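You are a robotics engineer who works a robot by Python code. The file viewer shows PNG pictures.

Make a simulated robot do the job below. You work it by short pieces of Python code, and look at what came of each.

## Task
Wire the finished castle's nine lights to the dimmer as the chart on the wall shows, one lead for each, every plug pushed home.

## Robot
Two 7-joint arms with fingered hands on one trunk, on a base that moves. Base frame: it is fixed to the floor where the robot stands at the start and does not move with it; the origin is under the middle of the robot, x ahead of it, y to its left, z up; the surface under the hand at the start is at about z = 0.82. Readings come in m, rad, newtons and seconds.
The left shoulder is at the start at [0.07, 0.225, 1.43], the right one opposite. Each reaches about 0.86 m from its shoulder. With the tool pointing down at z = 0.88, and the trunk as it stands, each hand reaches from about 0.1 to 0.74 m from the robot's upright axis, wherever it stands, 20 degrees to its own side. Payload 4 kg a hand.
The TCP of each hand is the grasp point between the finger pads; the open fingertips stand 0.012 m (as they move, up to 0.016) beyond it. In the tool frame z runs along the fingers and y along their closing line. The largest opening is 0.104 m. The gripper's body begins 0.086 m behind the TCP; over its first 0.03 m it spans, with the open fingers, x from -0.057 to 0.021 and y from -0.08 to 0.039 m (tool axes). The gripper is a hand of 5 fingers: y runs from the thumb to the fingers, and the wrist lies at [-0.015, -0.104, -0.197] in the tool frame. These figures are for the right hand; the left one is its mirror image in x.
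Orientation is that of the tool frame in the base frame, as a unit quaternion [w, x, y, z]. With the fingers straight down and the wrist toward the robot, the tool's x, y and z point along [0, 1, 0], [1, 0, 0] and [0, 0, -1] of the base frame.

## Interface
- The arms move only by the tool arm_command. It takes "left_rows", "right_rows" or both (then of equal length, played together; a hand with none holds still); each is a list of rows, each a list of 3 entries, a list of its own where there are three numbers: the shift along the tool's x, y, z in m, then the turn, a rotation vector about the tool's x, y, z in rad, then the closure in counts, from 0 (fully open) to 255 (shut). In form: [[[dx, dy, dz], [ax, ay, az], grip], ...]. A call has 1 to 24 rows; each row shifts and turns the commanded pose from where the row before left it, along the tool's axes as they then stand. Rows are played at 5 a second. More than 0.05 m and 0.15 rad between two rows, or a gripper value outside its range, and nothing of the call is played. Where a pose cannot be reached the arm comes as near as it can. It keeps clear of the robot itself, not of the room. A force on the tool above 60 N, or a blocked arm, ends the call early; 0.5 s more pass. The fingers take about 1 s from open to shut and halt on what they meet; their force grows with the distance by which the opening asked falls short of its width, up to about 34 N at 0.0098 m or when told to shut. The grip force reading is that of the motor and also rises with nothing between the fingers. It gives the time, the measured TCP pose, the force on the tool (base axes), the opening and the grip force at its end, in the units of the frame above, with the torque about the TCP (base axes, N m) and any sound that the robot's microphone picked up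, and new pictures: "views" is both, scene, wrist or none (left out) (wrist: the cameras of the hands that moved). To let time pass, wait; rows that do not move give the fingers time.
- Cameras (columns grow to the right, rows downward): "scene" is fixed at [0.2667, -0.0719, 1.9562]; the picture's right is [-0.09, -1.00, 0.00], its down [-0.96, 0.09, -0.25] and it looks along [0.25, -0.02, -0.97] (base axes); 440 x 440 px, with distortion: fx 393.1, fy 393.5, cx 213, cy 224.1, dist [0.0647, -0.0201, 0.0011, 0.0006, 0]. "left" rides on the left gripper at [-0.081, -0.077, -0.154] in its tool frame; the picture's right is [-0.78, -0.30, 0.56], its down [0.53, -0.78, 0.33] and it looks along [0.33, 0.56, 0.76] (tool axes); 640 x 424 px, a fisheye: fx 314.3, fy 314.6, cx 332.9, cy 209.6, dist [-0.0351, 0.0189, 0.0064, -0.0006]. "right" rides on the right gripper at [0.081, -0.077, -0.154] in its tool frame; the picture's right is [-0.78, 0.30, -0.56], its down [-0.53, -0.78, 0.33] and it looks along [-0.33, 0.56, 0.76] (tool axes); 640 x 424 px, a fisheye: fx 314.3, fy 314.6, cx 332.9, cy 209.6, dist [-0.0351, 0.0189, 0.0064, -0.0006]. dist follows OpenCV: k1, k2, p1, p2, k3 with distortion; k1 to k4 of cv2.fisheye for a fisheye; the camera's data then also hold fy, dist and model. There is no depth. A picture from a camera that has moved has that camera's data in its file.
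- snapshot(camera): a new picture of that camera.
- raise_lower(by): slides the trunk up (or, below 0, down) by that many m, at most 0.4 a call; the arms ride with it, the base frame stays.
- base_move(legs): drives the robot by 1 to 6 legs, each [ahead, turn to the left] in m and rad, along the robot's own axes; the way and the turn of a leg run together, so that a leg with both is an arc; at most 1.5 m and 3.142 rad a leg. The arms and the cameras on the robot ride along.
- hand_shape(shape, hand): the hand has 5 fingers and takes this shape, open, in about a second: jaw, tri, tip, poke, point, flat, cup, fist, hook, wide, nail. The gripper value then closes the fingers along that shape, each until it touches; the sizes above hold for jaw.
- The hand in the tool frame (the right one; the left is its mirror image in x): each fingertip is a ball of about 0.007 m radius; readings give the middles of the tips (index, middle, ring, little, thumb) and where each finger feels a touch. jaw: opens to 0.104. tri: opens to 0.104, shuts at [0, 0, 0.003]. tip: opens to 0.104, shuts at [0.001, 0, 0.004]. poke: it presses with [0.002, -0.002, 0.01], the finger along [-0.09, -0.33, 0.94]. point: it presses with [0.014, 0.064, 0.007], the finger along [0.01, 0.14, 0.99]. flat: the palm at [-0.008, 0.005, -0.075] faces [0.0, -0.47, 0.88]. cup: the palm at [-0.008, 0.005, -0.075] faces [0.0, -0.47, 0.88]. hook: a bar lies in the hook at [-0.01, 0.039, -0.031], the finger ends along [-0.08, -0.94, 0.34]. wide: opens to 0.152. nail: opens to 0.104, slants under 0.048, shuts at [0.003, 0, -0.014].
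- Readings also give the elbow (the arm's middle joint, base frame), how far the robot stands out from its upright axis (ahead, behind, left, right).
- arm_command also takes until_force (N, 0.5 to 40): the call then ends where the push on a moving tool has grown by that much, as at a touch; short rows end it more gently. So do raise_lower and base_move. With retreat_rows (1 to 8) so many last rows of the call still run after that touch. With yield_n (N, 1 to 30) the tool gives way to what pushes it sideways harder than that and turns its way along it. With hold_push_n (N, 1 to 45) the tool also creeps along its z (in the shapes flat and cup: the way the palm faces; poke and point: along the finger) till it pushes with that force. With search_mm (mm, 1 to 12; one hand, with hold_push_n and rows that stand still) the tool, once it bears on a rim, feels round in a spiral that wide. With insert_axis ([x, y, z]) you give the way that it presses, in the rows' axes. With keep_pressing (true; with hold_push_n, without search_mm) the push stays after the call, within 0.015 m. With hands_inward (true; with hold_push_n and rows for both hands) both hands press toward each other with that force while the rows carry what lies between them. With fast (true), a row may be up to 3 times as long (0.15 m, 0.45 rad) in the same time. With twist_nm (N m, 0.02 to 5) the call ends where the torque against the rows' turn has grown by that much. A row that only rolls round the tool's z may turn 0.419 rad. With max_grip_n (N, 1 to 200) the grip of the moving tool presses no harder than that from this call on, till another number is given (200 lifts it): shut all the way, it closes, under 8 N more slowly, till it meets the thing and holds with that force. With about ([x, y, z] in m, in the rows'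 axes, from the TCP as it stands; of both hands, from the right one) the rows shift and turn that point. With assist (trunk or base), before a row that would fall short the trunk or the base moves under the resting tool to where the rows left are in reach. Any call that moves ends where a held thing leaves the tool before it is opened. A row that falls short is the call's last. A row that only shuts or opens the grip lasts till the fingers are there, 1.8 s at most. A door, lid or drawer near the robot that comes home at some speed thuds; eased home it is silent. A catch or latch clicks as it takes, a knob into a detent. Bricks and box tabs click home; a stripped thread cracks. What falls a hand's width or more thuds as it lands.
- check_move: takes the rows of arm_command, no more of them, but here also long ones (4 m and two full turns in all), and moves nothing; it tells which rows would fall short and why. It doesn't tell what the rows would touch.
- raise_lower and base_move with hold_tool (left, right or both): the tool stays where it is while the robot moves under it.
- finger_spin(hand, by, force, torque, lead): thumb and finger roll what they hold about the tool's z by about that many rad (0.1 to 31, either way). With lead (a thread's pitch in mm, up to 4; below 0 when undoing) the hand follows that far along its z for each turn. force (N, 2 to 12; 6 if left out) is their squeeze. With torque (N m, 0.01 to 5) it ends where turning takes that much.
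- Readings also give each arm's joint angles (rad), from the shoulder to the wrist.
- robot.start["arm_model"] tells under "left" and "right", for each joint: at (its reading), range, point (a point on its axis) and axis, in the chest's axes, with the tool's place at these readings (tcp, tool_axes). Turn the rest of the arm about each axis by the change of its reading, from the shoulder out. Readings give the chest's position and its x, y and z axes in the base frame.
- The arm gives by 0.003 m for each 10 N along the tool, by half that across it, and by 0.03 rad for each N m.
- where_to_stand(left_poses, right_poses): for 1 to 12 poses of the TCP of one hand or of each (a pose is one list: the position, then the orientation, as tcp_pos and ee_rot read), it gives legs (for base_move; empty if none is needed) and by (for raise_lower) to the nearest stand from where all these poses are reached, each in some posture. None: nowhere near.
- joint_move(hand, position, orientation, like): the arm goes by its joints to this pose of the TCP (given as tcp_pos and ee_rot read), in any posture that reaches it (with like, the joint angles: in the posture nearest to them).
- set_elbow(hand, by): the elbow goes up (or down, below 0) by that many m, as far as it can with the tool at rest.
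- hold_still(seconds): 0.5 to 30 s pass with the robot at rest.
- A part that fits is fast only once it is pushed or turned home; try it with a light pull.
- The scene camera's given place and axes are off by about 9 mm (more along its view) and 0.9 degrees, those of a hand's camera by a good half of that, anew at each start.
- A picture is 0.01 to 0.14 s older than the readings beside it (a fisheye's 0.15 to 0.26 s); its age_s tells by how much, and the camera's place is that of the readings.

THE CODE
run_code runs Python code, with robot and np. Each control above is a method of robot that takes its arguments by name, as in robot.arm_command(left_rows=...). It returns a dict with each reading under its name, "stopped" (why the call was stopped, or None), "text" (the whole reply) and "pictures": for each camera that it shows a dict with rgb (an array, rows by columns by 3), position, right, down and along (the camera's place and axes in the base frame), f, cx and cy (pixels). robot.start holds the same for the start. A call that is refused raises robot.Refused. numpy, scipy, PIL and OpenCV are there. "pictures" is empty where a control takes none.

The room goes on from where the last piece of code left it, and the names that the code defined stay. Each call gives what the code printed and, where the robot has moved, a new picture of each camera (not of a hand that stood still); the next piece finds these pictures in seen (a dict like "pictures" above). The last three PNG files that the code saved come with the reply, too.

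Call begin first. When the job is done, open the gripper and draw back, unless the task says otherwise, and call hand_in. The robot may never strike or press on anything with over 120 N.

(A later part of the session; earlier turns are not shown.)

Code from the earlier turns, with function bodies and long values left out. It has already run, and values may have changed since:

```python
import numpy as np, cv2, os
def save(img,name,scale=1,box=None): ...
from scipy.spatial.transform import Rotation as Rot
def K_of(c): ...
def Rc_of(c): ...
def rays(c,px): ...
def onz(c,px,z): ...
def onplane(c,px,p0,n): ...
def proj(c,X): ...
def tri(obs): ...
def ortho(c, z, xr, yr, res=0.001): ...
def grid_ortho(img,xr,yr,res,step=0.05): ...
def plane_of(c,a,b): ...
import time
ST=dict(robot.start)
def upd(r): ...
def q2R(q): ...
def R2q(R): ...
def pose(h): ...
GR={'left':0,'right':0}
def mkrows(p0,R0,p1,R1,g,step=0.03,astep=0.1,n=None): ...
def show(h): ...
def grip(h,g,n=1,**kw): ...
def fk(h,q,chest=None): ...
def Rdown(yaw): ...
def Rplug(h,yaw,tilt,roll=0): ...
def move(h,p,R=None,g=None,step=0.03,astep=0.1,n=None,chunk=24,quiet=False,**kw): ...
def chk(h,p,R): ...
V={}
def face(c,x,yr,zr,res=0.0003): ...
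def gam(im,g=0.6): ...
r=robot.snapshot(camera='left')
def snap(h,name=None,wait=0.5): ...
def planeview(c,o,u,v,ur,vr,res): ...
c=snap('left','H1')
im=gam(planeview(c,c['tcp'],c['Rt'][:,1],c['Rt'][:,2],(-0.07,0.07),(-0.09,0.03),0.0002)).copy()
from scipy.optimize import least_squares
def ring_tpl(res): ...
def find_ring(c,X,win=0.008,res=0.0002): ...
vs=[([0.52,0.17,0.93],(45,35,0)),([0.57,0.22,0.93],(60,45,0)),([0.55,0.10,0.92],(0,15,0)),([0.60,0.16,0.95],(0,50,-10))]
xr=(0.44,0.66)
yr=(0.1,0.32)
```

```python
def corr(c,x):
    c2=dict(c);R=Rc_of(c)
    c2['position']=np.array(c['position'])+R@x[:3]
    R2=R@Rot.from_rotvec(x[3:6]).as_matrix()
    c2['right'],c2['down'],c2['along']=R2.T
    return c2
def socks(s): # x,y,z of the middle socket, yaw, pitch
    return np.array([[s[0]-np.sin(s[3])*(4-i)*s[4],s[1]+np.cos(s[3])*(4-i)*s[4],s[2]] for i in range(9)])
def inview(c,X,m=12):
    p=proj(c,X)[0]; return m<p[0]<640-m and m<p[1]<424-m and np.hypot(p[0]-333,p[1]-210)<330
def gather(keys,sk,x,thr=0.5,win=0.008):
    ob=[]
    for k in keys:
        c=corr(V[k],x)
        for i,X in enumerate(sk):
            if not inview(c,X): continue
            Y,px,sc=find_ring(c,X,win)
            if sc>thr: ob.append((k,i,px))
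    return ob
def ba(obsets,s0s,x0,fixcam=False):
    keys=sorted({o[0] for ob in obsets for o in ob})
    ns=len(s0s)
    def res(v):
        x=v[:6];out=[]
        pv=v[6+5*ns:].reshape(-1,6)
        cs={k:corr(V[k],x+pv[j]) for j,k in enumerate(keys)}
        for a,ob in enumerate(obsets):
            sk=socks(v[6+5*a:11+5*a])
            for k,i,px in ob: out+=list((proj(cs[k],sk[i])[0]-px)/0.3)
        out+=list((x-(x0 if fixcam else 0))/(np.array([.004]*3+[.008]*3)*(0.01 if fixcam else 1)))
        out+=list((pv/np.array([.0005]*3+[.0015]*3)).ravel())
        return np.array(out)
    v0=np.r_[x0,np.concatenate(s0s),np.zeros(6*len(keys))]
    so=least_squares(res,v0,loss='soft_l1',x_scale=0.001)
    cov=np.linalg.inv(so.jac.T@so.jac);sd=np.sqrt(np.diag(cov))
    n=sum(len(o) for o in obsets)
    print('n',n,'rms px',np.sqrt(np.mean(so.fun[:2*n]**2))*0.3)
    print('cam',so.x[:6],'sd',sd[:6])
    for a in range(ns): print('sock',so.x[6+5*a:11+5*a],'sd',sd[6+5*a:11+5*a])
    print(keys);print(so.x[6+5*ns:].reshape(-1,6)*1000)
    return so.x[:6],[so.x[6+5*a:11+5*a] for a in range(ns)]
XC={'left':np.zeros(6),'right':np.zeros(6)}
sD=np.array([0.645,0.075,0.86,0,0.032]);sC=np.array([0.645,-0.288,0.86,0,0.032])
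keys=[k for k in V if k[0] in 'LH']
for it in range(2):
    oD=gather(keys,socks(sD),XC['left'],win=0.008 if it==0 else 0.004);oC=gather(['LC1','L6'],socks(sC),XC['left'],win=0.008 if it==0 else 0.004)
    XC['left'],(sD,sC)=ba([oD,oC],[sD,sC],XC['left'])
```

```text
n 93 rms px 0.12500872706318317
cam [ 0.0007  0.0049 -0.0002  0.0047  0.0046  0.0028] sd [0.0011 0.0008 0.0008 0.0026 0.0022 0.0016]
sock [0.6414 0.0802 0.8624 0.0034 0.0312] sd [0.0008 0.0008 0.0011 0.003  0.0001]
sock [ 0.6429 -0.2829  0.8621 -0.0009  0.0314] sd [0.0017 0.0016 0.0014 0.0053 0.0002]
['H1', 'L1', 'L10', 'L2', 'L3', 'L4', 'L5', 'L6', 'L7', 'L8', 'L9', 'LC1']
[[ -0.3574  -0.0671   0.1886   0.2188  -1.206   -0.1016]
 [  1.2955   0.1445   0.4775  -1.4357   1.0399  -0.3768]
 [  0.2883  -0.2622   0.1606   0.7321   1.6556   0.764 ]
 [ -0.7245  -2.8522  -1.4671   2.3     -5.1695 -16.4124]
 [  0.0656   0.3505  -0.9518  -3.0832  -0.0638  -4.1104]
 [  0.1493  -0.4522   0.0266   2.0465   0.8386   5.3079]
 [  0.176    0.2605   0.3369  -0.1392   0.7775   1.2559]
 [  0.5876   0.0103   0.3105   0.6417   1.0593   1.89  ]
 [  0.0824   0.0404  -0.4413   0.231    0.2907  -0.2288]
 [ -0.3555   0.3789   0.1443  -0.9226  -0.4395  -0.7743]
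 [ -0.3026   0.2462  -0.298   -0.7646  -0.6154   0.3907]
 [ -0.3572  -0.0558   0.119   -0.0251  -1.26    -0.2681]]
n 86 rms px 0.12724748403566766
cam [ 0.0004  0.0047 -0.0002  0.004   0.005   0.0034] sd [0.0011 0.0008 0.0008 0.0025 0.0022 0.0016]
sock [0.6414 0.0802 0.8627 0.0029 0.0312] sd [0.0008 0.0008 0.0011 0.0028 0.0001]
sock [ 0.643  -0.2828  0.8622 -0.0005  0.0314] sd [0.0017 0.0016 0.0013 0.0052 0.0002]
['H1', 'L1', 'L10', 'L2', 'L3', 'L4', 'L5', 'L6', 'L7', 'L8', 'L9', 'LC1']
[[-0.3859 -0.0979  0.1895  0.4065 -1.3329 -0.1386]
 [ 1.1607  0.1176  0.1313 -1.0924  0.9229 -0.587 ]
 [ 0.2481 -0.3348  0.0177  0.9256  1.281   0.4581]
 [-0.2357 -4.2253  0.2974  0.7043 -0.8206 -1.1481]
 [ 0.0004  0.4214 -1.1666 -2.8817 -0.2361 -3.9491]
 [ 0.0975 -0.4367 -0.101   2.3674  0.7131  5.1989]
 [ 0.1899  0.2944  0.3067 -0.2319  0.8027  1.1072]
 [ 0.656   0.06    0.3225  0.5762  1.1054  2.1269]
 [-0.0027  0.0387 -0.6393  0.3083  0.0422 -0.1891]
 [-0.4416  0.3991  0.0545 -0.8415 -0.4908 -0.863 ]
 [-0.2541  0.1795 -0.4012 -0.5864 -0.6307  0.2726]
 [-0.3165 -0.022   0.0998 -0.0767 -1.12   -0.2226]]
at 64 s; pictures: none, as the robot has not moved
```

```python
for k in ['L1','L2','L3','L4','L5','L6']: V.pop(k)
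vs=[([0.65,0.12,0.95],(0,45,15)),([0.66,0.02,0.94],(0,55,15)),([0.64,-0.03,0.94],(15,45,0)),([0.60,0.0,0.92],(0,25,0)),([0.66,0.10,0.93],(20,60,0))]
for i,(p,a) in enumerate(vs):
    t=chk('left',p,Rplug('left',*a))
    if not t.startswith('every'): print(i,t); continue
    move('left',p,Rplug('left',*a))
    snap('left','L%d'%(i+1),wait=1.0)
keys=[k for k in V if k[0] in 'LH' and k!='LC1']
for it in range(1):
    oD=gather(keys,socks(sD),XC['left'],win=0.005)
    XC['left'],(sD,)=ba([oD],[sD],XC['left'])
```

```text
left t=65.6 p [0.6491 0.119  0.9497] F [0.4 0.6 0.2] w 0.0165 gf 0.0 elb [0.272  0.3489 1.199 ] out [0.665, 0.27, 0.43, 0.428] stop None
left t=67.9 p [0.6606 0.0205 0.9386] F [-0.6 -0.1  0.8] w 0.0165 gf 0.0 elb [0.2702 0.2761 1.1712] out [0.675, 0.27, 0.355, 0.428] stop None
left t=70.3 p [ 0.6391 -0.0304  0.9406] F [0.8 0.  0. ] w 0.0165 gf 0.1 elb [0.2379 0.2112 1.1442] out [0.658, 0.27, 0.308, 0.429] stop None
left t=72.6 p [0.6006 0.0006 0.9221] F [ 0.2 -0.8 -0.8] w 0.0165 gf 0.1 elb [0.2744 0.2729 1.1749] out [0.635, 0.27, 0.352, 0.428] stop None
left t=75.5 p [0.6591 0.0995 0.9297] F [ 0.5  1.2 -0.3] w 0.0165 gf 0.1 elb [0.19   0.2531 1.1262] out [0.678, 0.27, 0.33, 0.429] stop None
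n 72 rms px 0.09942240260953165
cam [0.002  0.0039 0.0001 0.0046 0.0057 0.0036] sd [0.0011 0.0008 0.0007 0.0025 0.0022 0.0014]
sock [0.6397 0.0798 0.8613 0.002  0.031 ] sd [0.0008 0.0008 0.0011 0.0026 0.0001]
['H1', 'L1', 'L10', 'L2', 'L3', 'L4', 'L5', 'L7', 'L8', 'L9']
[[-0.261  -0.0029  0.1852  0.0693 -0.9117 -0.1103]
 [ 0.2199 -0.3363  0.1254  0.506   0.4007 -0.1375]
 [ 0.2167 -0.6283  0.059   1.5122  0.9397  0.2485]
 [ 1.3946  0.671   0.5189 -1.0325  0.3239 -0.2382]
 [ 0.3415 -0.2127  0.0321  0.5447  0.5603 -0.0527]
 [-0.2128  0.0879 -0.5002 -0.249  -0.3825  0.1572]
 [-0.3009 -0.4322  0.0218  0.7037 -0.2805  0.5484]
 [ 0.0805  0.2048 -0.4869 -0.1637  0.2549  0.0834]
 [-0.3007  0.5255 -0.134  -0.9966 -0.2211 -0.8322]
 [-0.3064  0.2182  0.0668 -0.5706 -0.494   0.3912]]
at 76 s; pictures: scene, left
```

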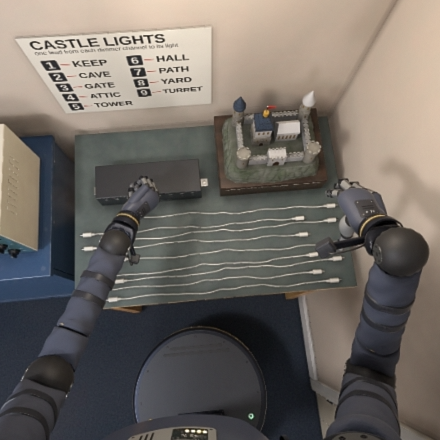

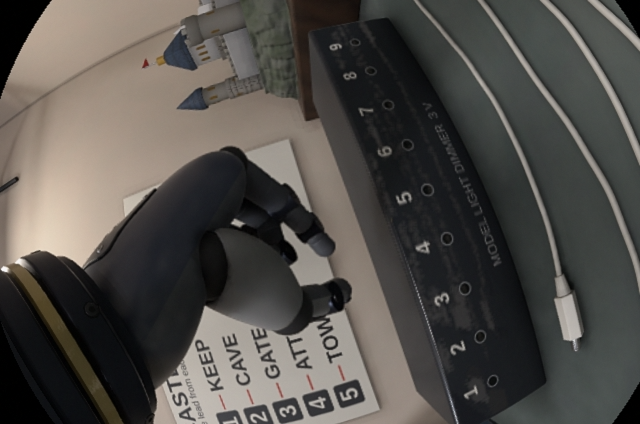

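```python
def C(c): 
    if isinstance(c,str): c=V[c]
    return corr(c,XC[c['hand']]) if c['hand'] in XC else c
def zoomview(c,X,half=0.03,n=400,up=(0,0,1)):
    """virtual pinhole view centred on X; returns image and its plane axes"""
    X=np.array(X,float);d=X-np.array(c['position']);d/=np.linalg.norm(d)
    u=np.cross(d,up);u/=np.linalg.norm(u);v=np.cross(d,u)
    res=2*half/n
    im=planeview(c,X,u,v,(-half,half-res/2),(-half,half-res/2),res)
    def to(Y):
        Y=np.array(Y,float).reshape(-1,3);p=np.array(c['position']);dd=Y-p
        Q=p+dd*(((X-p)@d)/(dd@d))[:,None]-X
        return np.c_[(Q@u+half)/res,(Q@v+half)/res]
    def back(px):
        px=np.array(px,float).reshape(-1,2)
        return X+(px[:,:1]*res-half)*u+(px[:,1:]*res-half)*v
    return im.copy(),to,back
ims=[zoomview(C(k),X)[0] for k,X in [('L5',(0.598,0.178,0.826)),('L10',(0.598,0.178,0.826)),('L8',(0.598,0.178,0.826)),('L10',(0.473,0.178,0.826)),('L8',(0.473,0.178,0.826)),('L7',(0.473,0.178,0.826))]]
save(np.vstack([np.hstack(ims[:3]),np.hstack(ims[3:])]),'z.png')
```

```text
at 76 s; pictures: z.png
```

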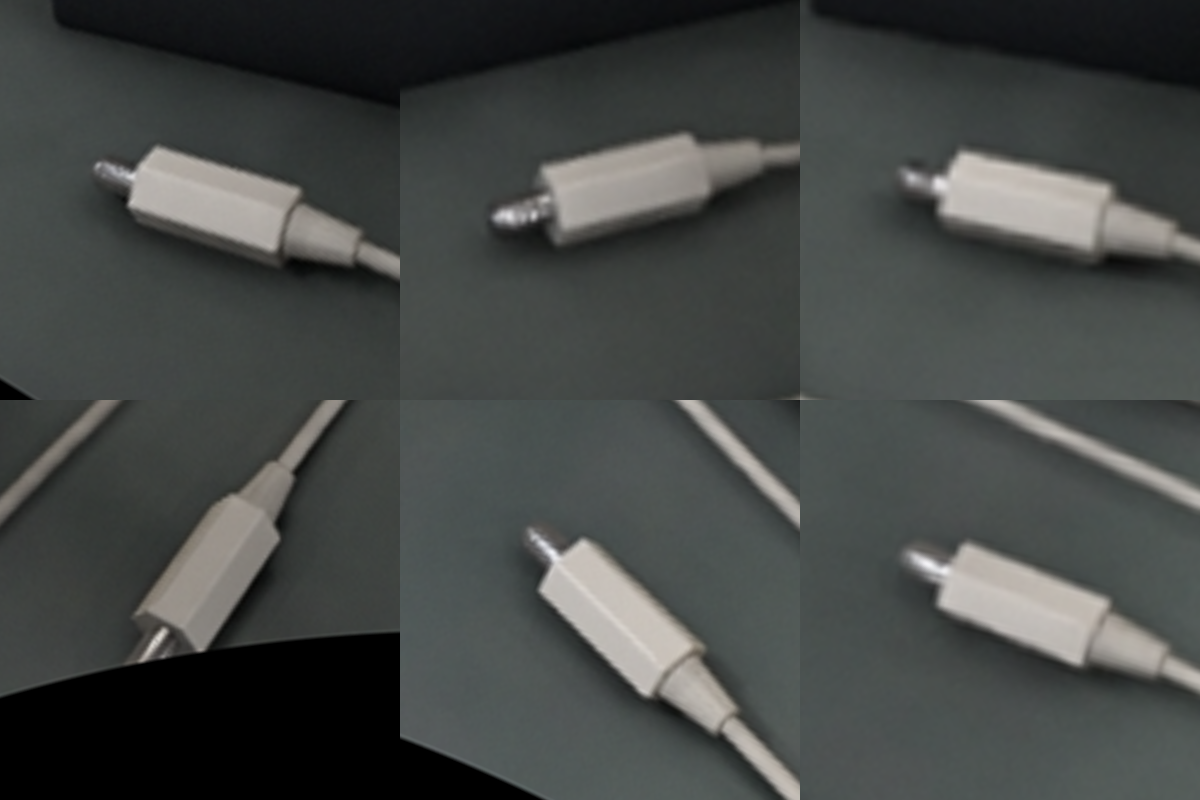

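```python
from scipy.ndimage import map_coordinates, gaussian_filter
from scipy.spatial import ConvexHull
DIM=dict(L=0.024,rc=0.006,Lc=0.010,r1=0.0042,r2=0.0028,Lp=0.008,rp=0.0024)
def plugR(yaw,pitch,roll): return Rot.from_euler('ZYX',[yaw,-pitch,roll]).as_matrix()
def plug_parts(v,D=None):
    # v: centre of the body, yaw, pitch(up), roll
    D=D or DIM;R=plugR(*v[3:6]);a=np.arange(6)*np.pi/3;b=np.arange(16)*np.pi/8
    def ring(x,r,an): return np.c_[np.full(len(an),x),r*np.cos(an),r*np.sin(an)]
    h=D['L']/2
    body=np.vstack([ring(h,D['rc'],a),ring(-h,D['rc'],a)])
    cone=np.vstack([ring(-h,D['r1'],b),ring(-h-D['Lc'],D['r2'],b)])
    pin=np.vstack([ring(h,D['rp'],b),ring(h+D['Lp']-D['rp'],D['rp'],b),ring(h+D['Lp']-0.3*D['rp'],0.7*D['rp'],b),[[h+D['Lp'],0,0]]])
    cab=np.vstack([ring(-h-D['Lc'],0.002,b),ring(-h-D['Lc']-0.01,0.002,b)])
    return [P_@R.T+np.array(v[:3]) for P_ in (body,cone,pin,cab)]
def draw_plug(im,to,v,col=(255,0,0)):
    for P_ in plug_parts(v)[:3]:
        q=to(P_);hl=q[ConvexHull(q).vertices]
        cv2.polylines(im,[np.round(hl*16).astype(np.int32)],True,col,1,cv2.LINE_AA,4)
    return im
def edge_obs(gray,to,v,rng,D=None,excl=None):
    parts=plug_parts(v,D);qs=[to(P_) for P_ in parts];hs=[ConvexHull(q).vertices for q in qs]
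    polys=[q[h].astype(np.float32) for q,h in zip(qs,hs)];out=[]
    for pi in (0,1):
        q,h=qs[pi],hs[pi];cen=q.mean(0)
        for i in range(len(h)):
            a,b=h[i],h[(i+1)%len(h)];e=q[b]-q[a];ln=np.linalg.norm(e)
            if ln<14: continue
            nrm=np.array([e[1],-e[0]])/ln
            if nrm@(q[a]-cen)<0: nrm=-nrm
            m=int(ln//7)
            for t in (np.arange(m)+0.5)/m:
                if min(t,1-t)*ln<4: continue
                p=q[a]+t*e
                if any(cv2.pointPolygonTest(polys[j],tuple(map(float,p+4*nrm)),True)>-4 for j in range(4) if j!=pi): continue
                if excl is not None and excl(p): continue
                s=np.arange(-rng-2,rng+2.01,0.5);pp=p+s[:,None]*nrm
                if pp.min()<0 or pp.max()>gray.shape[0]-1: continue
                pr=map_coordinates(gray,[pp[:,1],pp[:,0]],order=1);g=pr[:-4]-pr[4:];ss=s[2:-2]
                j=g.argmax()
                if g[j]<3 or j==0 or j==len(g)-1: continue
                out.append((pi,a,b,t,nrm,p+ss[j]*nrm,min(1,g[j]/10)))
    return out
def fit_plug(cams,v0,free=(0,1,3),rngs=(25,12,6,4),fitdim=False,prior=None,excl=None,name='z.png',half=0.03):
    v=np.array(v0,float);free=list(free);D=dict(DIM)
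    zs=[zoomview(c,v[:3],half) for c in cams]
    gs=[gaussian_filter(z[0].astype(float).mean(2),1.5) for z in zs]
    dk=['L','rc','r1','r2'] if fitdim else []
    for rng in rngs:
        obs=[edge_obs(g,z[1],v,rng,D,(excl(z[1]) if excl else None)) for g,z in zip(gs,zs)]
        def res(u):
            w=v.copy();w[free]=u[:len(free)];D2=dict(D)
            for j,k in enumerate(dk): D2[k]=u[len(free)+j]
            parts=plug_parts(w,D2);o=[]
            for ob,z in zip(obs,zs):
                qs=[z[1](P_) for P_ in parts[:2]]
                o+=[wt*((qs[pi][a]*(1-t)+qs[pi][b]*t-pt)@nrm)/1.5 for pi,a,b,t,nrm,pt,wt in ob]
            if prior: o+=list(prior(w))
            return np.array(o)
        so=least_squares(res,np.r_[v[free],[D[k] for k in dk]],loss='cauchy',f_scale=max(1,rng/6),x_scale=np.array([0.001 if i<3 else 0.05 for i in free]+[0.001]*len(dk)))
        v[free]=so.x[:len(free)]
        for j,k in enumerate(dk): D[k]=so.x[len(free)+j]
    if fitdim: print(D)
    ims=[]
    for z,ob in zip(zs,obs):
        im=draw_plug(z[0].copy(),z[1],v)
        for o in ob: cv2.circle(im,tuple(int(round(a)) for a in o[5]),1,(0,255,255),-1)
        ims.append(im)
    if name: save(np.hstack(ims),name)
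    fit_plug.ims=ims
    print('plug',v[:3],np.degrees(v[3:]).round(1),'n',[len(o) for o in obs],'med',np.median(abs(so.fun)).round(2))
    return v
for k in ['L5','L10','L8']:
    fit_plug([C(k)],[0.598,0.178,0.826,np.pi/2,0,0],name=None)
vA=fit_plug([C(k) for k in ['L5','L10','L8']],[0.598,0.178,0.826,np.pi/2,0,0],free=(0,1,2,3,4,5),fitdim=True)
vE=fit_plug([C(k) for k in ['L7','H1','L8']],[0.473,0.178,0.826,np.pi/2,0,0],free=(0,1,2,3,4,5),fitdim=True,name='z2.png')
```

```text
plug [0.5979 0.1753 0.826 ] [88.5  0.   0. ] n [57] med 0.46
plug [0.5993 0.1739 0.826 ] [88.9  0.   0. ] n [56] med 0.46
plug [0.5998 0.1748 0.826 ] [81.2  0.   0. ] n [32] med 0.83
{'L': np.float64(0.025917985818772547), 'rc': np.float64(0.005423298844589437), 'Lc': 0.01, 'r1': np.float64(0.004773998188760207), 'r2': np.float64(0.0014871780126212565), 'Lp': 0.008, 'rp': 0.0024}
plug [0.5971 0.1735 0.8265] [ 99.7   5.6 -36.6] n [14, 10, 20] med 0.75
{'L': np.float64(-0.44099067177118034), 'rc': np.float64(0.006730655952126472), 'Lc': 0.01, 'r1': np.float64(0.11039297136572196), 'r2': np.float64(0.10871781775188559), 'Lp': 0.008, 'rp': 0.0024}
numpy/_core/fromnumeric.py:3860: RuntimeWarning: Mean of empty slice.
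  return _methods._mean(a, axis=axis, dtype=dtype,
numpy/_core/_methods.py:144: RuntimeWarning: invalid value encountered in scalar divide
  ret = ret.dtype.type(ret / rcount)
plug [0.4217 0.3412 0.9589] [111.1  42.6  21.9] n [0, 0, 0] med nan
at 76 s; pictures: z.png, z2.png
```

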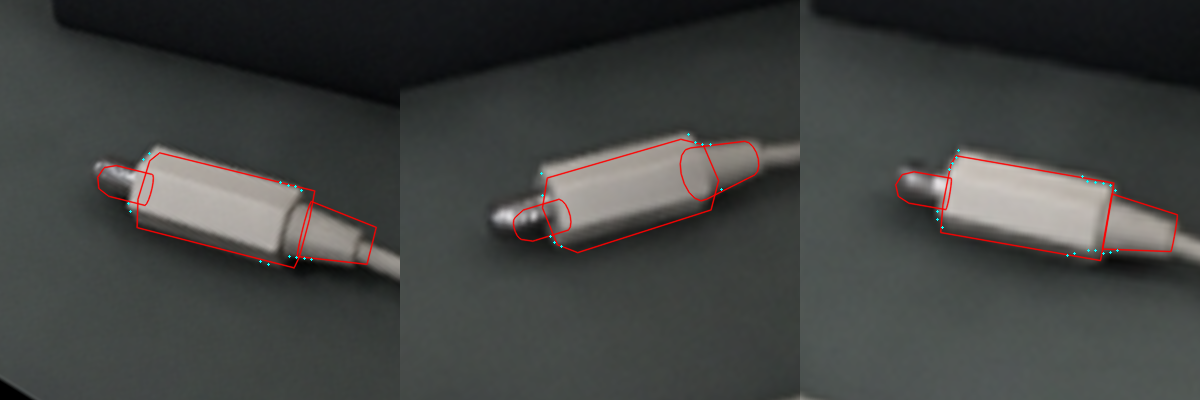

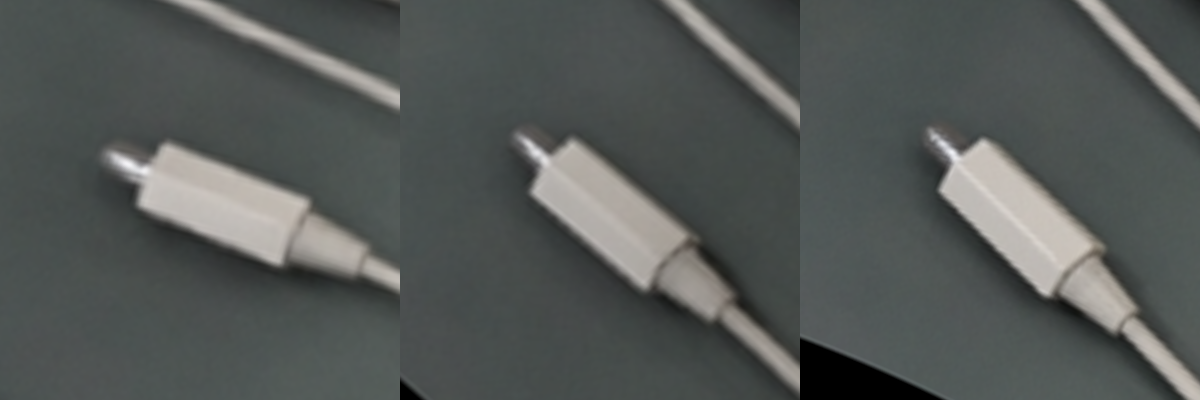

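```python
def damp(v0,sp=0.003,sa=0.1):
    v0=np.array(v0,float); return lambda w:(w-v0)/np.array([sp]*3+[sa]*3)
for nm,ks,v0 in [('z.png',['L5','L10','L8'],[0.598,0.175,0.826,np.pi/2,0,0]),('z2.png',['L7','H1','L8'],[0.473,0.175,0.826,np.pi/2,0,0])]:
    cs=[C(k) for k in ks]
    v=fit_plug(cs,v0,free=(0,1,2),rngs=(20,12,8),prior=damp(v0),name=None)
    v=fit_plug(cs,v,free=(0,1,2,3),rngs=(12,10,10),fitdim=True,prior=damp(v),name=nm)
```

```text
plug [0.6058 0.1713 0.8199] [90.  0.  0.] n [48, 53, 49] med 1.52
{'L': np.float64(0.025565813958299197), 'rc': np.float64(0.005308392542755468), 'Lc': 0.01, 'r1': np.float64(0.004404972506417986), 'r2': np.float64(0.0025587709643161774), 'Lp': 0.008, 'rp': 0.0024}
plug [0.6046 0.1716 0.8215] [88.8  0.   0. ] n [48, 59, 48] med 0.72
plug [0.4715 0.1729 0.8295] [90.  0.  0.] n [57, 57, 59] med 1.19
{'L': np.float64(0.02197062897381522), 'rc': np.float64(0.005892384891862924), 'Lc': 0.01, 'r1': np.float64(0.004202269281470089), 'r2': np.float64(0.0027073343749171746), 'Lp': 0.008, 'rp': 0.0024}
plug [0.4716 0.1739 0.8293] [89.8  0.   0. ] n [53, 52, 48] med 0.97
at 76 s; pictures: z.png, z2.png
```

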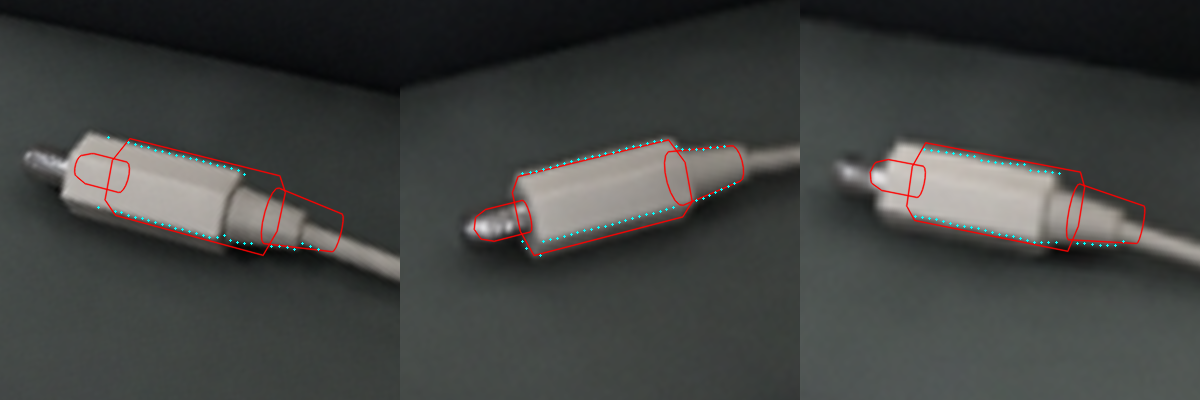

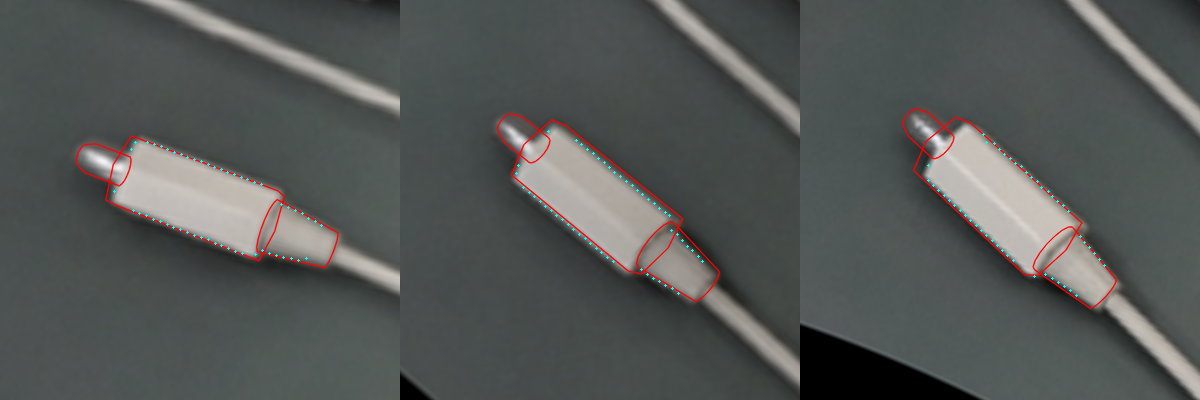

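```python
move('left',[0.62,0.10,1.02],Rplug('left',20,40))
move('left',[0.56,0.09,1.10],Rplug('left',50,0))
grip('left',225,2)
def rmove(p,R=None,g=None,step=0.025,astep=0.09,lim=0.465,chunk=3,quiet=False):
    """right arm: short chunks, watching how far the elbow stands toward the wall"""
    h='right';p0,R0=pose(h)
    if R is None: R=R0
    if g is None: g=GR[h]
    GR[h]=g
    rows=mkrows(p0,R0,np.array(p,float),R,g,step,astep)
    for i in range(0,len(rows),chunk):
        r=upd(robot.arm_command(right_rows=rows[i:i+chunk]))
        ey=ST['right_elbow'][1]
        if not quiet: print('  elbow',ST['right_elbow'],ST['stands out'])
        if r['stopped']: break
        if -ey+0.078>lim:
            upd(robot.set_elbow(hand='right',by=-0.04)); print('  lowered elbow',ST['right_elbow'])
            if -ST['right_elbow'][1]+0.078>lim: print('elbow too near the wall'); break
    show(h)
    return r
rmove([0.48,-0.15,1.14])
```

```text
left t=77.6 p [0.6196 0.1002 1.0184] F [1.  0.1 0.2] w 0.0165 gf 0.0 elb [0.2022 0.3033 1.1395] out [0.643, 0.27, 0.379, 0.429] stop None
left t=79.9 p [0.561  0.0892 1.1015] F [-0.2 -0.1 -0.6] w 0.0165 gf 0.1 elb [0.2444 0.2956 1.157 ] out [0.618, 0.27, 0.363, 0.428] stop None
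  elbow [0.1555, -0.3306, 1.1305] [0.618, 0.27, 0.362, 0.392]
  elbow [0.1715, -0.2955, 1.1218] [0.618, 0.27, 0.362, 0.357]
  elbow [0.1812, -0.2851, 1.125] [0.618, 0.27, 0.362, 0.35]
right t=84.1 p [ 0.4791 -0.151   1.1399] F [-0.6 -0.3 -0.6] w 0.1034 gf 0.1 elb [ 0.1812 -0.2851  1.125 ] out [0.618, 0.27, 0.362, 0.35] stop None
at 84 s; pictures: scene, right, left
```

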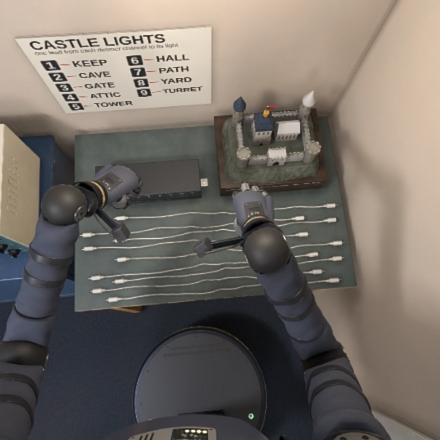

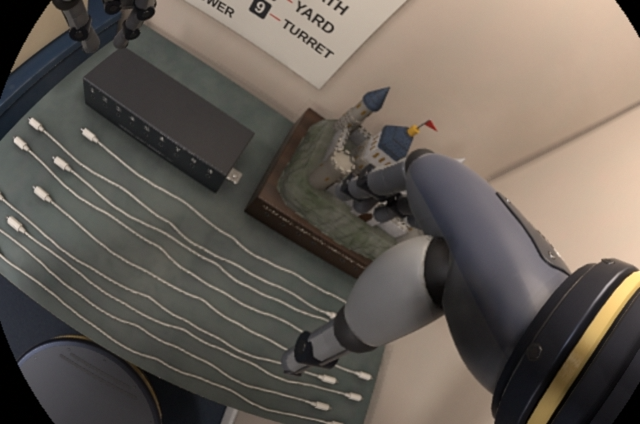

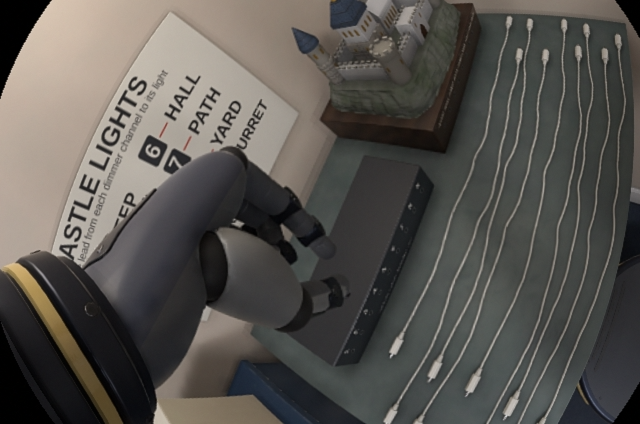

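```python
upd(robot.hand_shape(shape='tip',hand='right'));GR['right']=180
rmove([0.54,-0.10,1.07],Rplug('right',-10,45,10))
c=snap('right','G1');upd(robot.hold_still(seconds=0.5))
p,R=pose('left')
d=p-c['position'];print(d,R.T@d/np.linalg.norm(d))
def side(c,p,R,tips):
    im=gam(planeview(c,p,R[:,1],R[:,2],(-0.07,0.07),(-0.11,0.03),0.0002)).copy()
    for t in tips: cv2.circle(im,(int((t[1]+0.07)/0.0002),int((t[2]+0.11)/0.0002)),35,(255,0,0),1)
    for a in np.arange(0,700,50):
        for b in np.arange(0,700,50): cv2.circle(im,(a,b),1,(255,255,0),-1)
    return im
save(side(c,p,R,ST['left_fingertips']),'h.png',1.4)
```

```text
elbow [0.1778, -0.3046, 1.1306] [0.618, 0.27, 0.362, 0.375]
  elbow [0.1808, -0.3269, 1.1363] [0.618, 0.27, 0.362, 0.398]
  elbow [0.183, -0.3434, 1.1431] [0.618, 0.27, 0.362, 0.42]
  elbow [0.1883, -0.3607, 1.1539] [0.618, 0.27, 0.362, 0.439]
  elbow [0.198, -0.38, 1.1657] [0.618, 0.27, 0.362, 0.456]
  elbow [0.2068, -0.3916, 1.1817] [0.618, 0.27, 0.362, 0.471]
  lowered elbow [0.1728, -0.3467, 1.1421]
  elbow [0.1771, -0.3504, 1.1444] [0.618, 0.27, 0.362, 0.43]
right t=93.3 p [ 0.5391 -0.1018  1.0703] F [ 0.9  0.9 -0.3] w 0.0283 gf 0.1 elb [ 0.1771 -0.3504  1.1444] out [0.618, 0.27, 0.362, 0.43] stop None
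[ 0.1964  0.227  -0.0314] [0.9941 0.0132 0.1077]
at 94 s; pictures: scene, right, h.png
```

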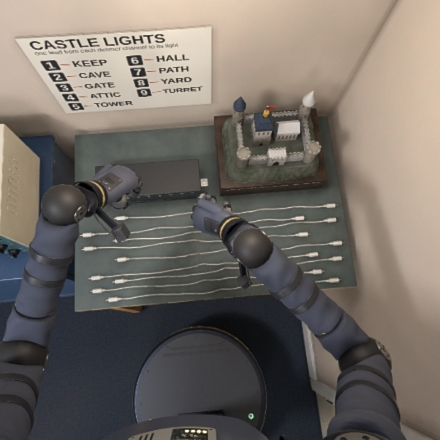

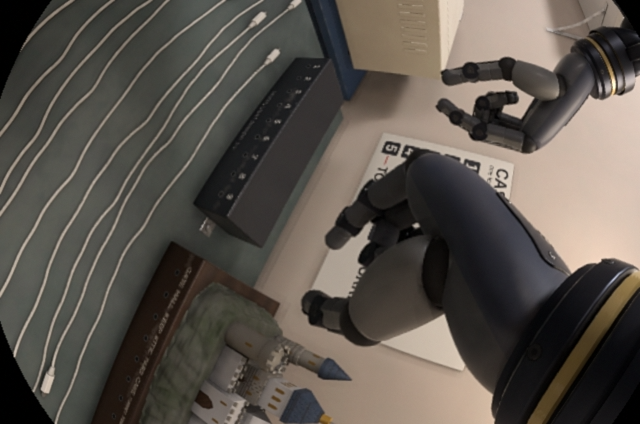

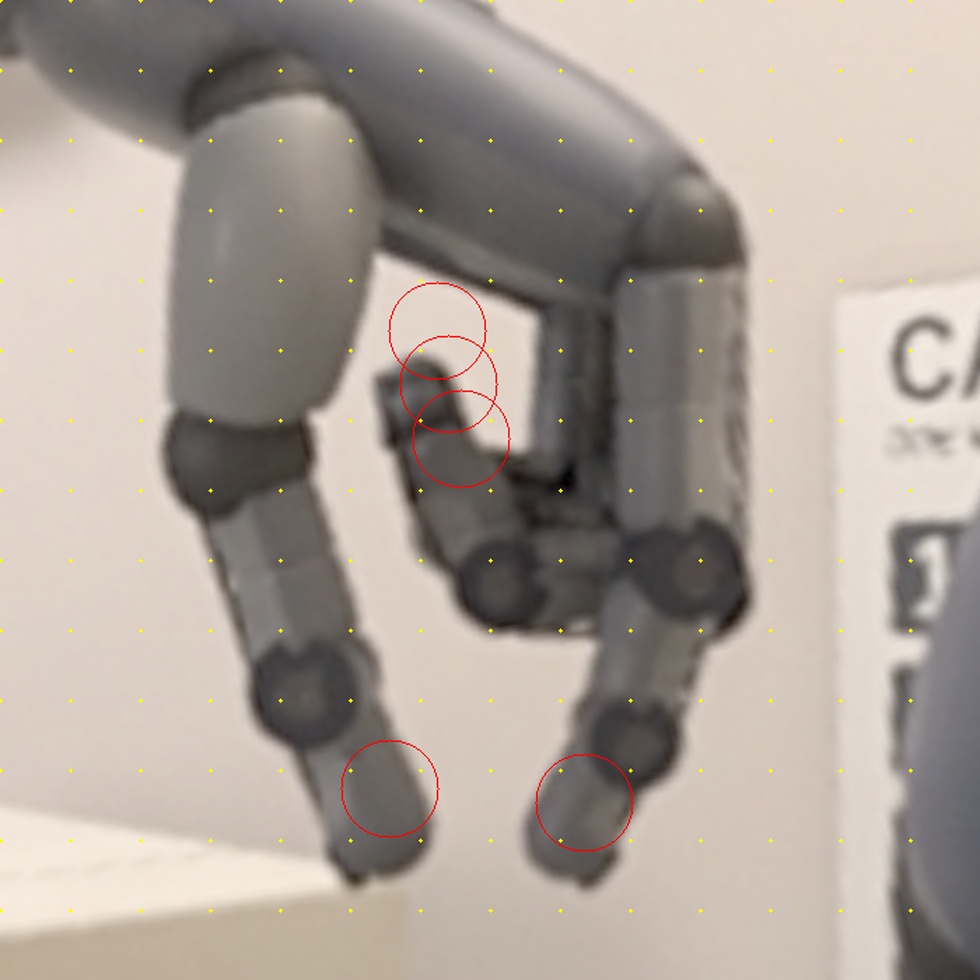

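```python
rmove([0.52,-0.22,1.06],Rplug('right',-35,35,15),quiet=True)
GR['left']=203
TILT=25
print(chk('left',[0.595,0.175,0.87],Rplug('left',90,TILT)))
move('left',[0.57,0.175,0.93],Rplug('left',90,TILT))
c=snap('left','A0')
vA=fit_plug([C(c)],[0.598,0.175,0.826,np.pi/2,0,0],rngs=(25,12,8,6))
print(ST['left_fingertips'],ST['left_grip_width'])
```

```text
right t=96.3 p [ 0.5193 -0.2197  1.0578] F [-0.7 -0.8 -0.6] w 0.0283 gf 0.0 elb [ 0.1588 -0.3676  1.1418] out [0.618, 0.27, 0.362, 0.441] stop None
every row is in reach
left fingertips at the last pose, as now bent (base frame): [[0.608, 0.176, 0.865], [0.591, 0.164, 0.915], [0.588, 0.175, 0.929], [0.587, 0.182, 0.94], [0.581, 0.177, 0.866]]
left t=98.5 p [0.5699 0.1746 0.9306] F [-0.5 -0.4  0.2] w 0.0203 gf 0.0 elb [0.2042 0.2765 1.1308] out [0.613, 0.27, 0.349, 0.441] stop None
plug [0.5957 0.1737 0.826 ] [88.7  0.   0. ] n [49] med 0.63
[[-0.0006, 0.0176, 0.0044], [0.0089, -0.0041, -0.0473], [0.0253, -0.006, -0.0552], [0.0362, -0.0076, -0.0627], [0.0001, -0.0184, 0.0032]] 0.0203
at 99 s; pictures: scene, right, left, z.png
```

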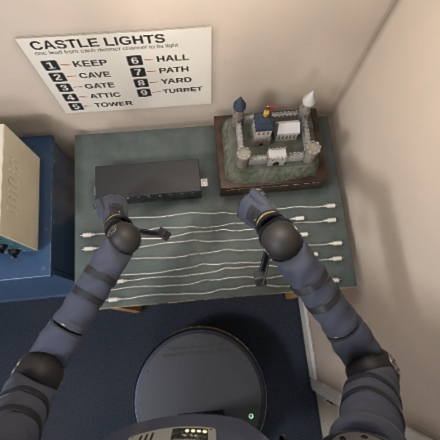

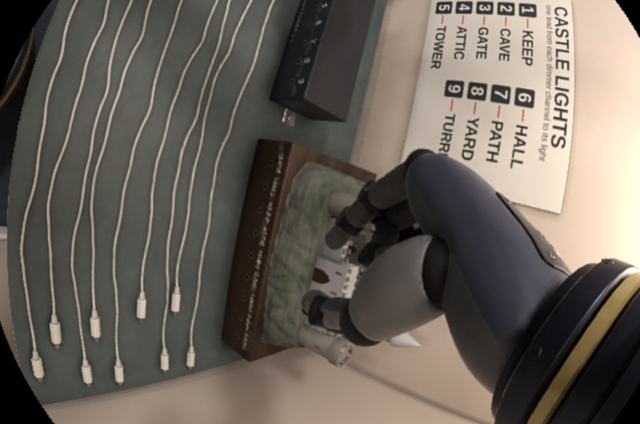

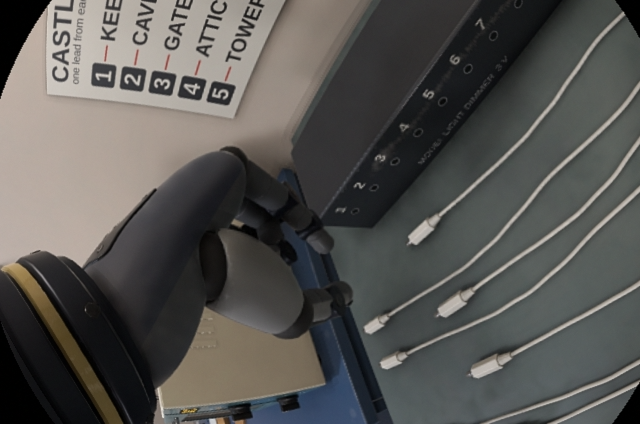

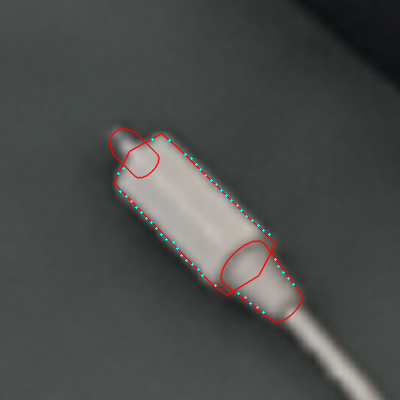

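```python
Rg=Rplug('left',89,TILT)
def tcp_for(h,centre,R,off=(0,0,0.0035)):
    return np.array(centre)-R@np.array(off)
GR['left']=200
move('left',tcp_for('left',[0.5955,0.1725,0.90],Rg),Rg)
move('left',tcp_for('left',[0.5955,0.1725,0.852],Rg),Rg,step=0.012,until_force=4)
c=snap('left','A1')
vA=fit_plug([C(c)],vA,rngs=(20,12,8,6))
save(C(c)['rgb'],'l.png',3,(250,170,480,380))
```

```text
left t=99.8 p [0.5953 0.1709 0.9029] F [-0.5  0.4  0.8] w 0.0203 gf 0.1 elb [0.2235 0.2555 1.1383] out [0.638, 0.27, 0.333, 0.441] stop None
left t=102.2 p [0.5947 0.1713 0.8544] F [-0.5  0.  -0.2] w 0.0203 gf 0.1 elb [0.2289 0.2422 1.1411] out [0.637, 0.27, 0.32, 0.441] stop None
plug [0.596  0.1741 0.826 ] [88.4  0.   0. ] n [43] med 0.55
at 103 s; pictures: scene, left, z.png, l.png
```

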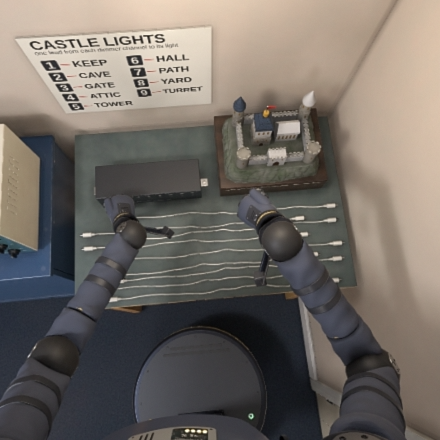

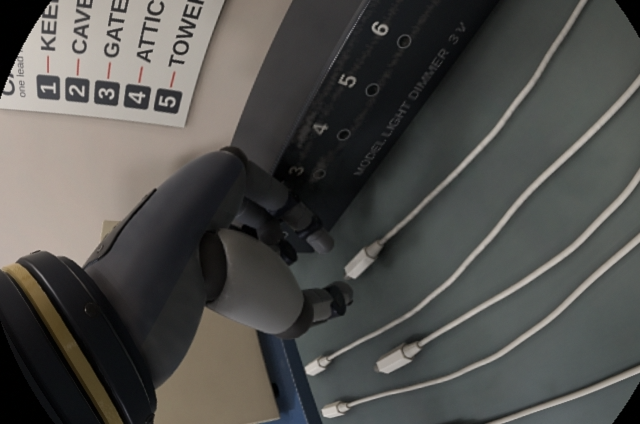

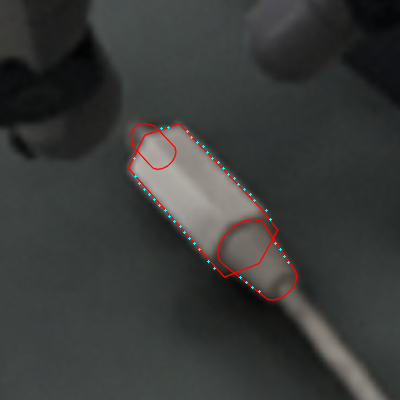

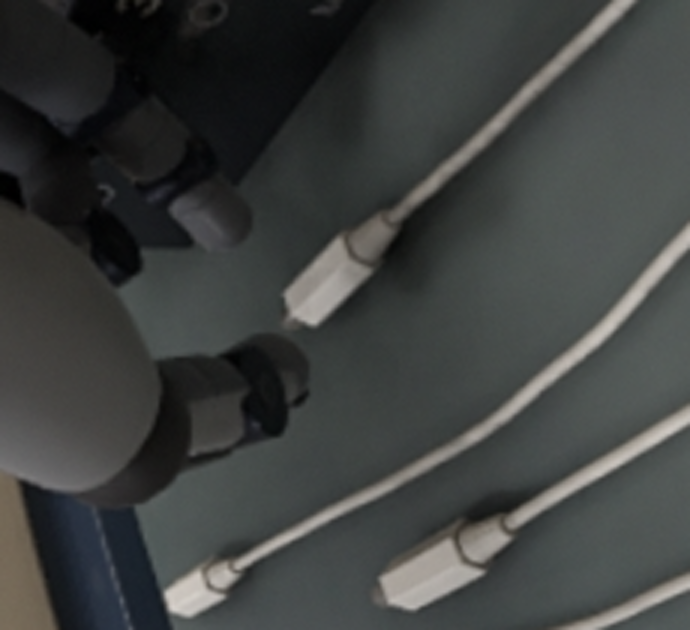

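```python
r=move('left',tcp_for('left',[0.596,0.173,0.822],Rg),Rg,step=0.002,until_force=2.5)
print(r['text'])
c=snap('left','A2')
print(ST['left_tcp_pos'],ST['left_wrist_force'],[k for k in ST if 'touch' in k])
p,R=pose('left');print(p+np.array(ST['left_fingertips'])@R.T)
save(zoomview(C(c),vA[:3],0.03,600)[0],'z.png')
```

```text
left t=105.9 p [0.5971 0.1708 0.8327] F [ 0.  -0.4 -0.3] w 0.0217 gf 0.1 elb [0.2345 0.23   1.1454] out [0.64, 0.27, 0.308, 0.441] stop stopped in row 13 (left hand): the force on the tool changed by as much as was asked; the commanded pose now lies on the row's line, as far along as the tool got
clock: 105.9
left_tcp_pos: [0.5971, 0.1708, 0.8327]
left_ee_rot: [-0.153, 0.695, 0.685, 0.154]
left_wrist_force: [0.0, -0.4, -0.3]
left_torque: [0.0, -0.04, 0.03]
left_grip_width: 0.0217
left_grasp_force: 0.1
left_shape: tip
left_fingertips: [[0.0, 0.0178, 0.0036], [0.0089, -0.0041, -0.0473], [0.0253, -0.006, -0.0552], [0.0362, -0.0076, -0.0627], [0.0001, -0.0184, 0.0032]]
left_joint angles: [0.485, 0.052, -0.695, 0.829, -0.449, -0.909, 0.742]
left_elbow: [0.2345, 0.23, 1.1454]
right_tcp_pos: [0.5204, -0.2197, 1.0585]
right_ee_rot: [0.246, 0.247, 0.914, -0.207]
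right_wrist_force: [1.0, -0.7, -0.2]
right_torque: [0.02, 0.02, 0.01]
right_grip_width: 0.0283
right_grasp_force: 0.1
right_shape: tip
right_fingertips: [[-0.0004, 0.0222, 0.0037], [-0.0085, -0.0029, -0.0478], [-0.0253, -0.0064, -0.0551], [-0.0363, -0.0083, -0.0607], [0.0003, -0.0228, 0.0024]]
right_joint angles: [0.241, 0.468, -0.433, 1.998, 0.274, -1.374, -0.66]
right_elbow: [0.1584, -0.3687, 1.1474]
left joints allow a turn about the tool's z of: [1.222, -0.524]
trunk travel left (down, up): [-0.925, 0.015]
robot x, y, heading: [-0.0006, -0.0029, 0.003]
stands out: [0.64, 0.27, 0.308, 0.441]
chest position: [0.0005, -0.0002, 1.4303]
chest axes: [[1.0, 0.0, -0.0002], [0.0, 1.0, 0.0], [0.0002, 0.0, 1.0]]
stopped in row 13 (left hand): the force on the tool changed by as much as was asked; the commanded pose now lies on the row's line, as far along as the tool got
[0.5969, 0.1709, 0.8327] [0.3, 0.4, 0.5] []
[[0.6147 0.1722 0.8294]
 [0.5927 0.159  0.8793]
 [0.591  0.1705 0.8934]
 [0.5895 0.1772 0.9048]
 [0.5785 0.1726 0.8299]]
at 106 s; pictures: scene, left, z.png
```

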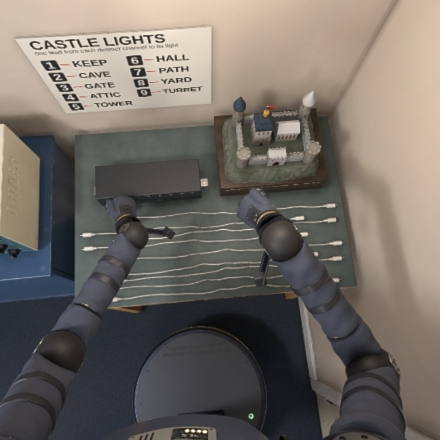

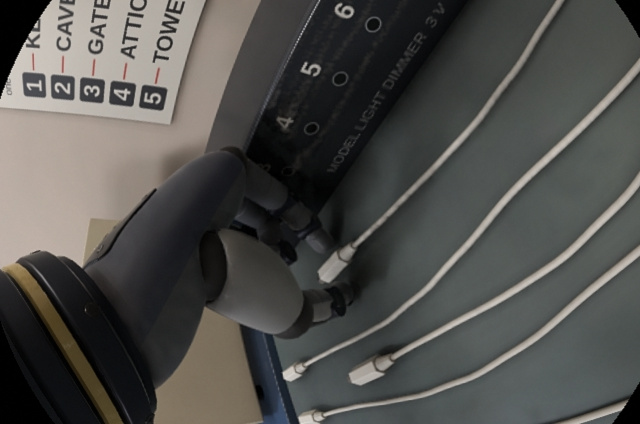

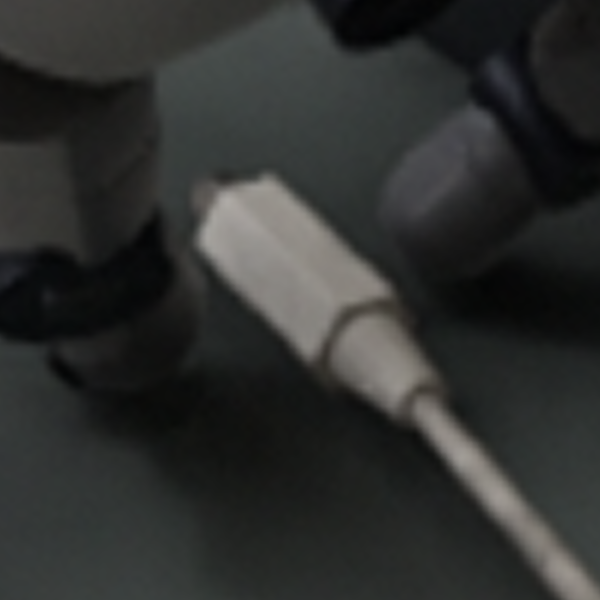

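```python
def step(h,d,g=None,still=3,n=1,rv=None,**kw):
    """shift the commanded pose by d (base axes), then stand still and read the mean force"""
    p,R=pose(h)
    if g is None: g=GR[h]
    GR[h]=g
    a=[0,0,0] if rv is None else list(map(float,R.T@np.array(rv,float)/n))
    rows=[[list(map(float,R.T@np.array(d,float)/n)),a,int(g)]]*n+[[[0,0,0],[0,0,0],int(g)]]*still
    return upd(robot.arm_command(**{h+'_rows':rows},**kw))
for i in range(4):
    r=step('left',[0,0,-0.001],still=4)
    print(r['left_tcp_pos'],r['left_wrist_force'],[ (k,r[k]) for k in r if 'mean' in k or 'touch' in k or 'feel' in k])
    if r['left_wrist_force'][2]>2.5: break
print(r['text'])
```

```text
[0.597, 0.1708, 0.8324] [-0.5, 1.5, 2.8] [('left_mean force', [-0.21, 0.44, 2.39]), ('left_touch', [[-0.0032, 0.0204, 0.0118], None, None, None, [-0.0021, -0.0238, 0.0125]]), ('right_mean force', [0.18, -0.13, -0.02])]
clock: 107.5
left_tcp_pos: [0.597, 0.1708, 0.8324]
left_ee_rot: [-0.152, 0.695, 0.685, 0.155]
left_wrist_force: [-0.5, 1.5, 2.8]
left_mean force: [-0.21, 0.44, 2.39]
left_torque: [0.0, -0.06, 0.0]
left_grip_width: 0.023
left_grasp_force: 0.0
left_shape: tip
left_fingertips: [[0.0, 0.0178, 0.0036], [0.0089, -0.0041, -0.0473], [0.0253, -0.006, -0.0552], [0.0362, -0.0076, -0.0627], [0.0001, -0.0184, 0.0032]]
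left_touch: [[-0.0032, 0.0204, 0.0118], -, -, -, [-0.0021, -0.0238, 0.0125]]
left_joint angles: [0.485, 0.051, -0.695, 0.826, -0.45, -0.908, 0.745]
left_elbow: [0.2374, 0.2285, 1.1437]
right_tcp_pos: [0.52, -0.2197, 1.0587]
right_ee_rot: [0.247, 0.247, 0.914, -0.208]
right_wrist_force: [0.3, 1.3, 0.3]
right_mean force: [0.18, -0.13, -0.02]
right_torque: [0.02, 0.02, 0.03]
right_grip_width: 0.0283
right_grasp_force: 0.0
right_shape: tip
right_fingertips: [[-0.0004, 0.0222, 0.0037], [-0.0085, -0.0029, -0.0478], [-0.0253, -0.0064, -0.0551], [-0.0363, -0.0083, -0.0607], [0.0003, -0.0228, 0.0024]]
right_joint angles: [0.241, 0.468, -0.433, 1.998, 0.274, -1.374, -0.66]
right_elbow: [0.1584, -0.3687, 1.1474]
left joints allow a turn about the tool's z of: [1.222, -0.524]
trunk travel left (down, up): [-0.925, 0.015]
robot x, y, heading: [-0.0006, -0.0029, 0.003]
stands out: [0.641, 0.27, 0.308, 0.441]
chest position: [0.0, -0.0002, 1.4304]
chest axes: [[1.0, 0.0, 0.0001], [0.0, 1.0, 0.0001], [-0.0001, -0.0001, 1.0]]
at 108 s; pictures: scene
```

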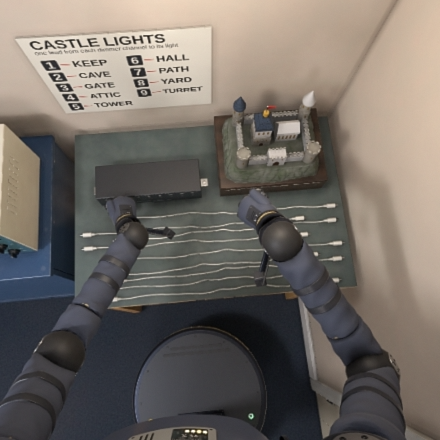

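```python
def fing(h):
    t=ST[h+'_fingertips']
    print('  w',ST[h+'_grip_width'],'gf',ST[h+'_grasp_force'],'idx',t[0],'th',t[4],'touch',ST.get(h+'_touch'),'F',ST.get(h+'_mean force'))
def upd(r):
    if 'clock' in r:
        for k in [k for k in ST if k.endswith('_touch') or k.endswith('mean force')]: ST.pop(k)
    for k,v in r.items():
        if k not in('pictures',): ST[k]=v
    for ln in r.get('text','').split('\n'):
        if 'sound' in ln or 'click' in ln or 'thud' in ln or 'heard' in ln: print('!!',ln)
    return r
r=grip('left',255,4,max_grip_n=12);show('left');fing('left')
c=snap('left','A3');z0=zoomview(C(c),vA[:3],0.03,500)[0]
r=step('left',[0,0,0.012],n=4);show('left');fing('left')
c=snap('left','A4');z1=zoomview(C(c),vA[:3]+[0,0,0.012],0.03,500)[0]
save(np.hstack([z0,z1]),'z.png')
```

```text
left t=108.8 p [0.5975 0.1705 0.8329] F [ 1.5 -1.2  3.6] w 0.0068 gf 12.3 elb [0.2374 0.2285 1.1437] out [0.639, 0.27, 0.308, 0.441] stop None
  w 0.0068 gf 12.3 idx [-0.0003, 0.0101, 0.004] th [0.0, -0.0112, 0.0035] touch [[-0.0031, 0.0057, 0.0063], None, None, None, [-0.0009, -0.0057, 0.0053]] F [1.06, 0.27, 3.46]
left t=110.9 p [0.5966 0.1716 0.8427] F [0.2 1.2 0.6] w 0.0059 gf 5.6 elb [0.2344 0.2358 1.1404] out [0.639, 0.27, 0.312, 0.441] stop None
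  w 0.0059 gf 5.6 idx [-0.0009, 0.0103, 0.0044] th [0.0005, -0.0108, 0.003] touch [[-0.0022, 0.0055, 0.0061], None, None, None, [-0.0015, -0.0062, 0.0046]] F [0.49, -0.13, 0.49]
at 111 s; pictures: scene, left, z.png
```

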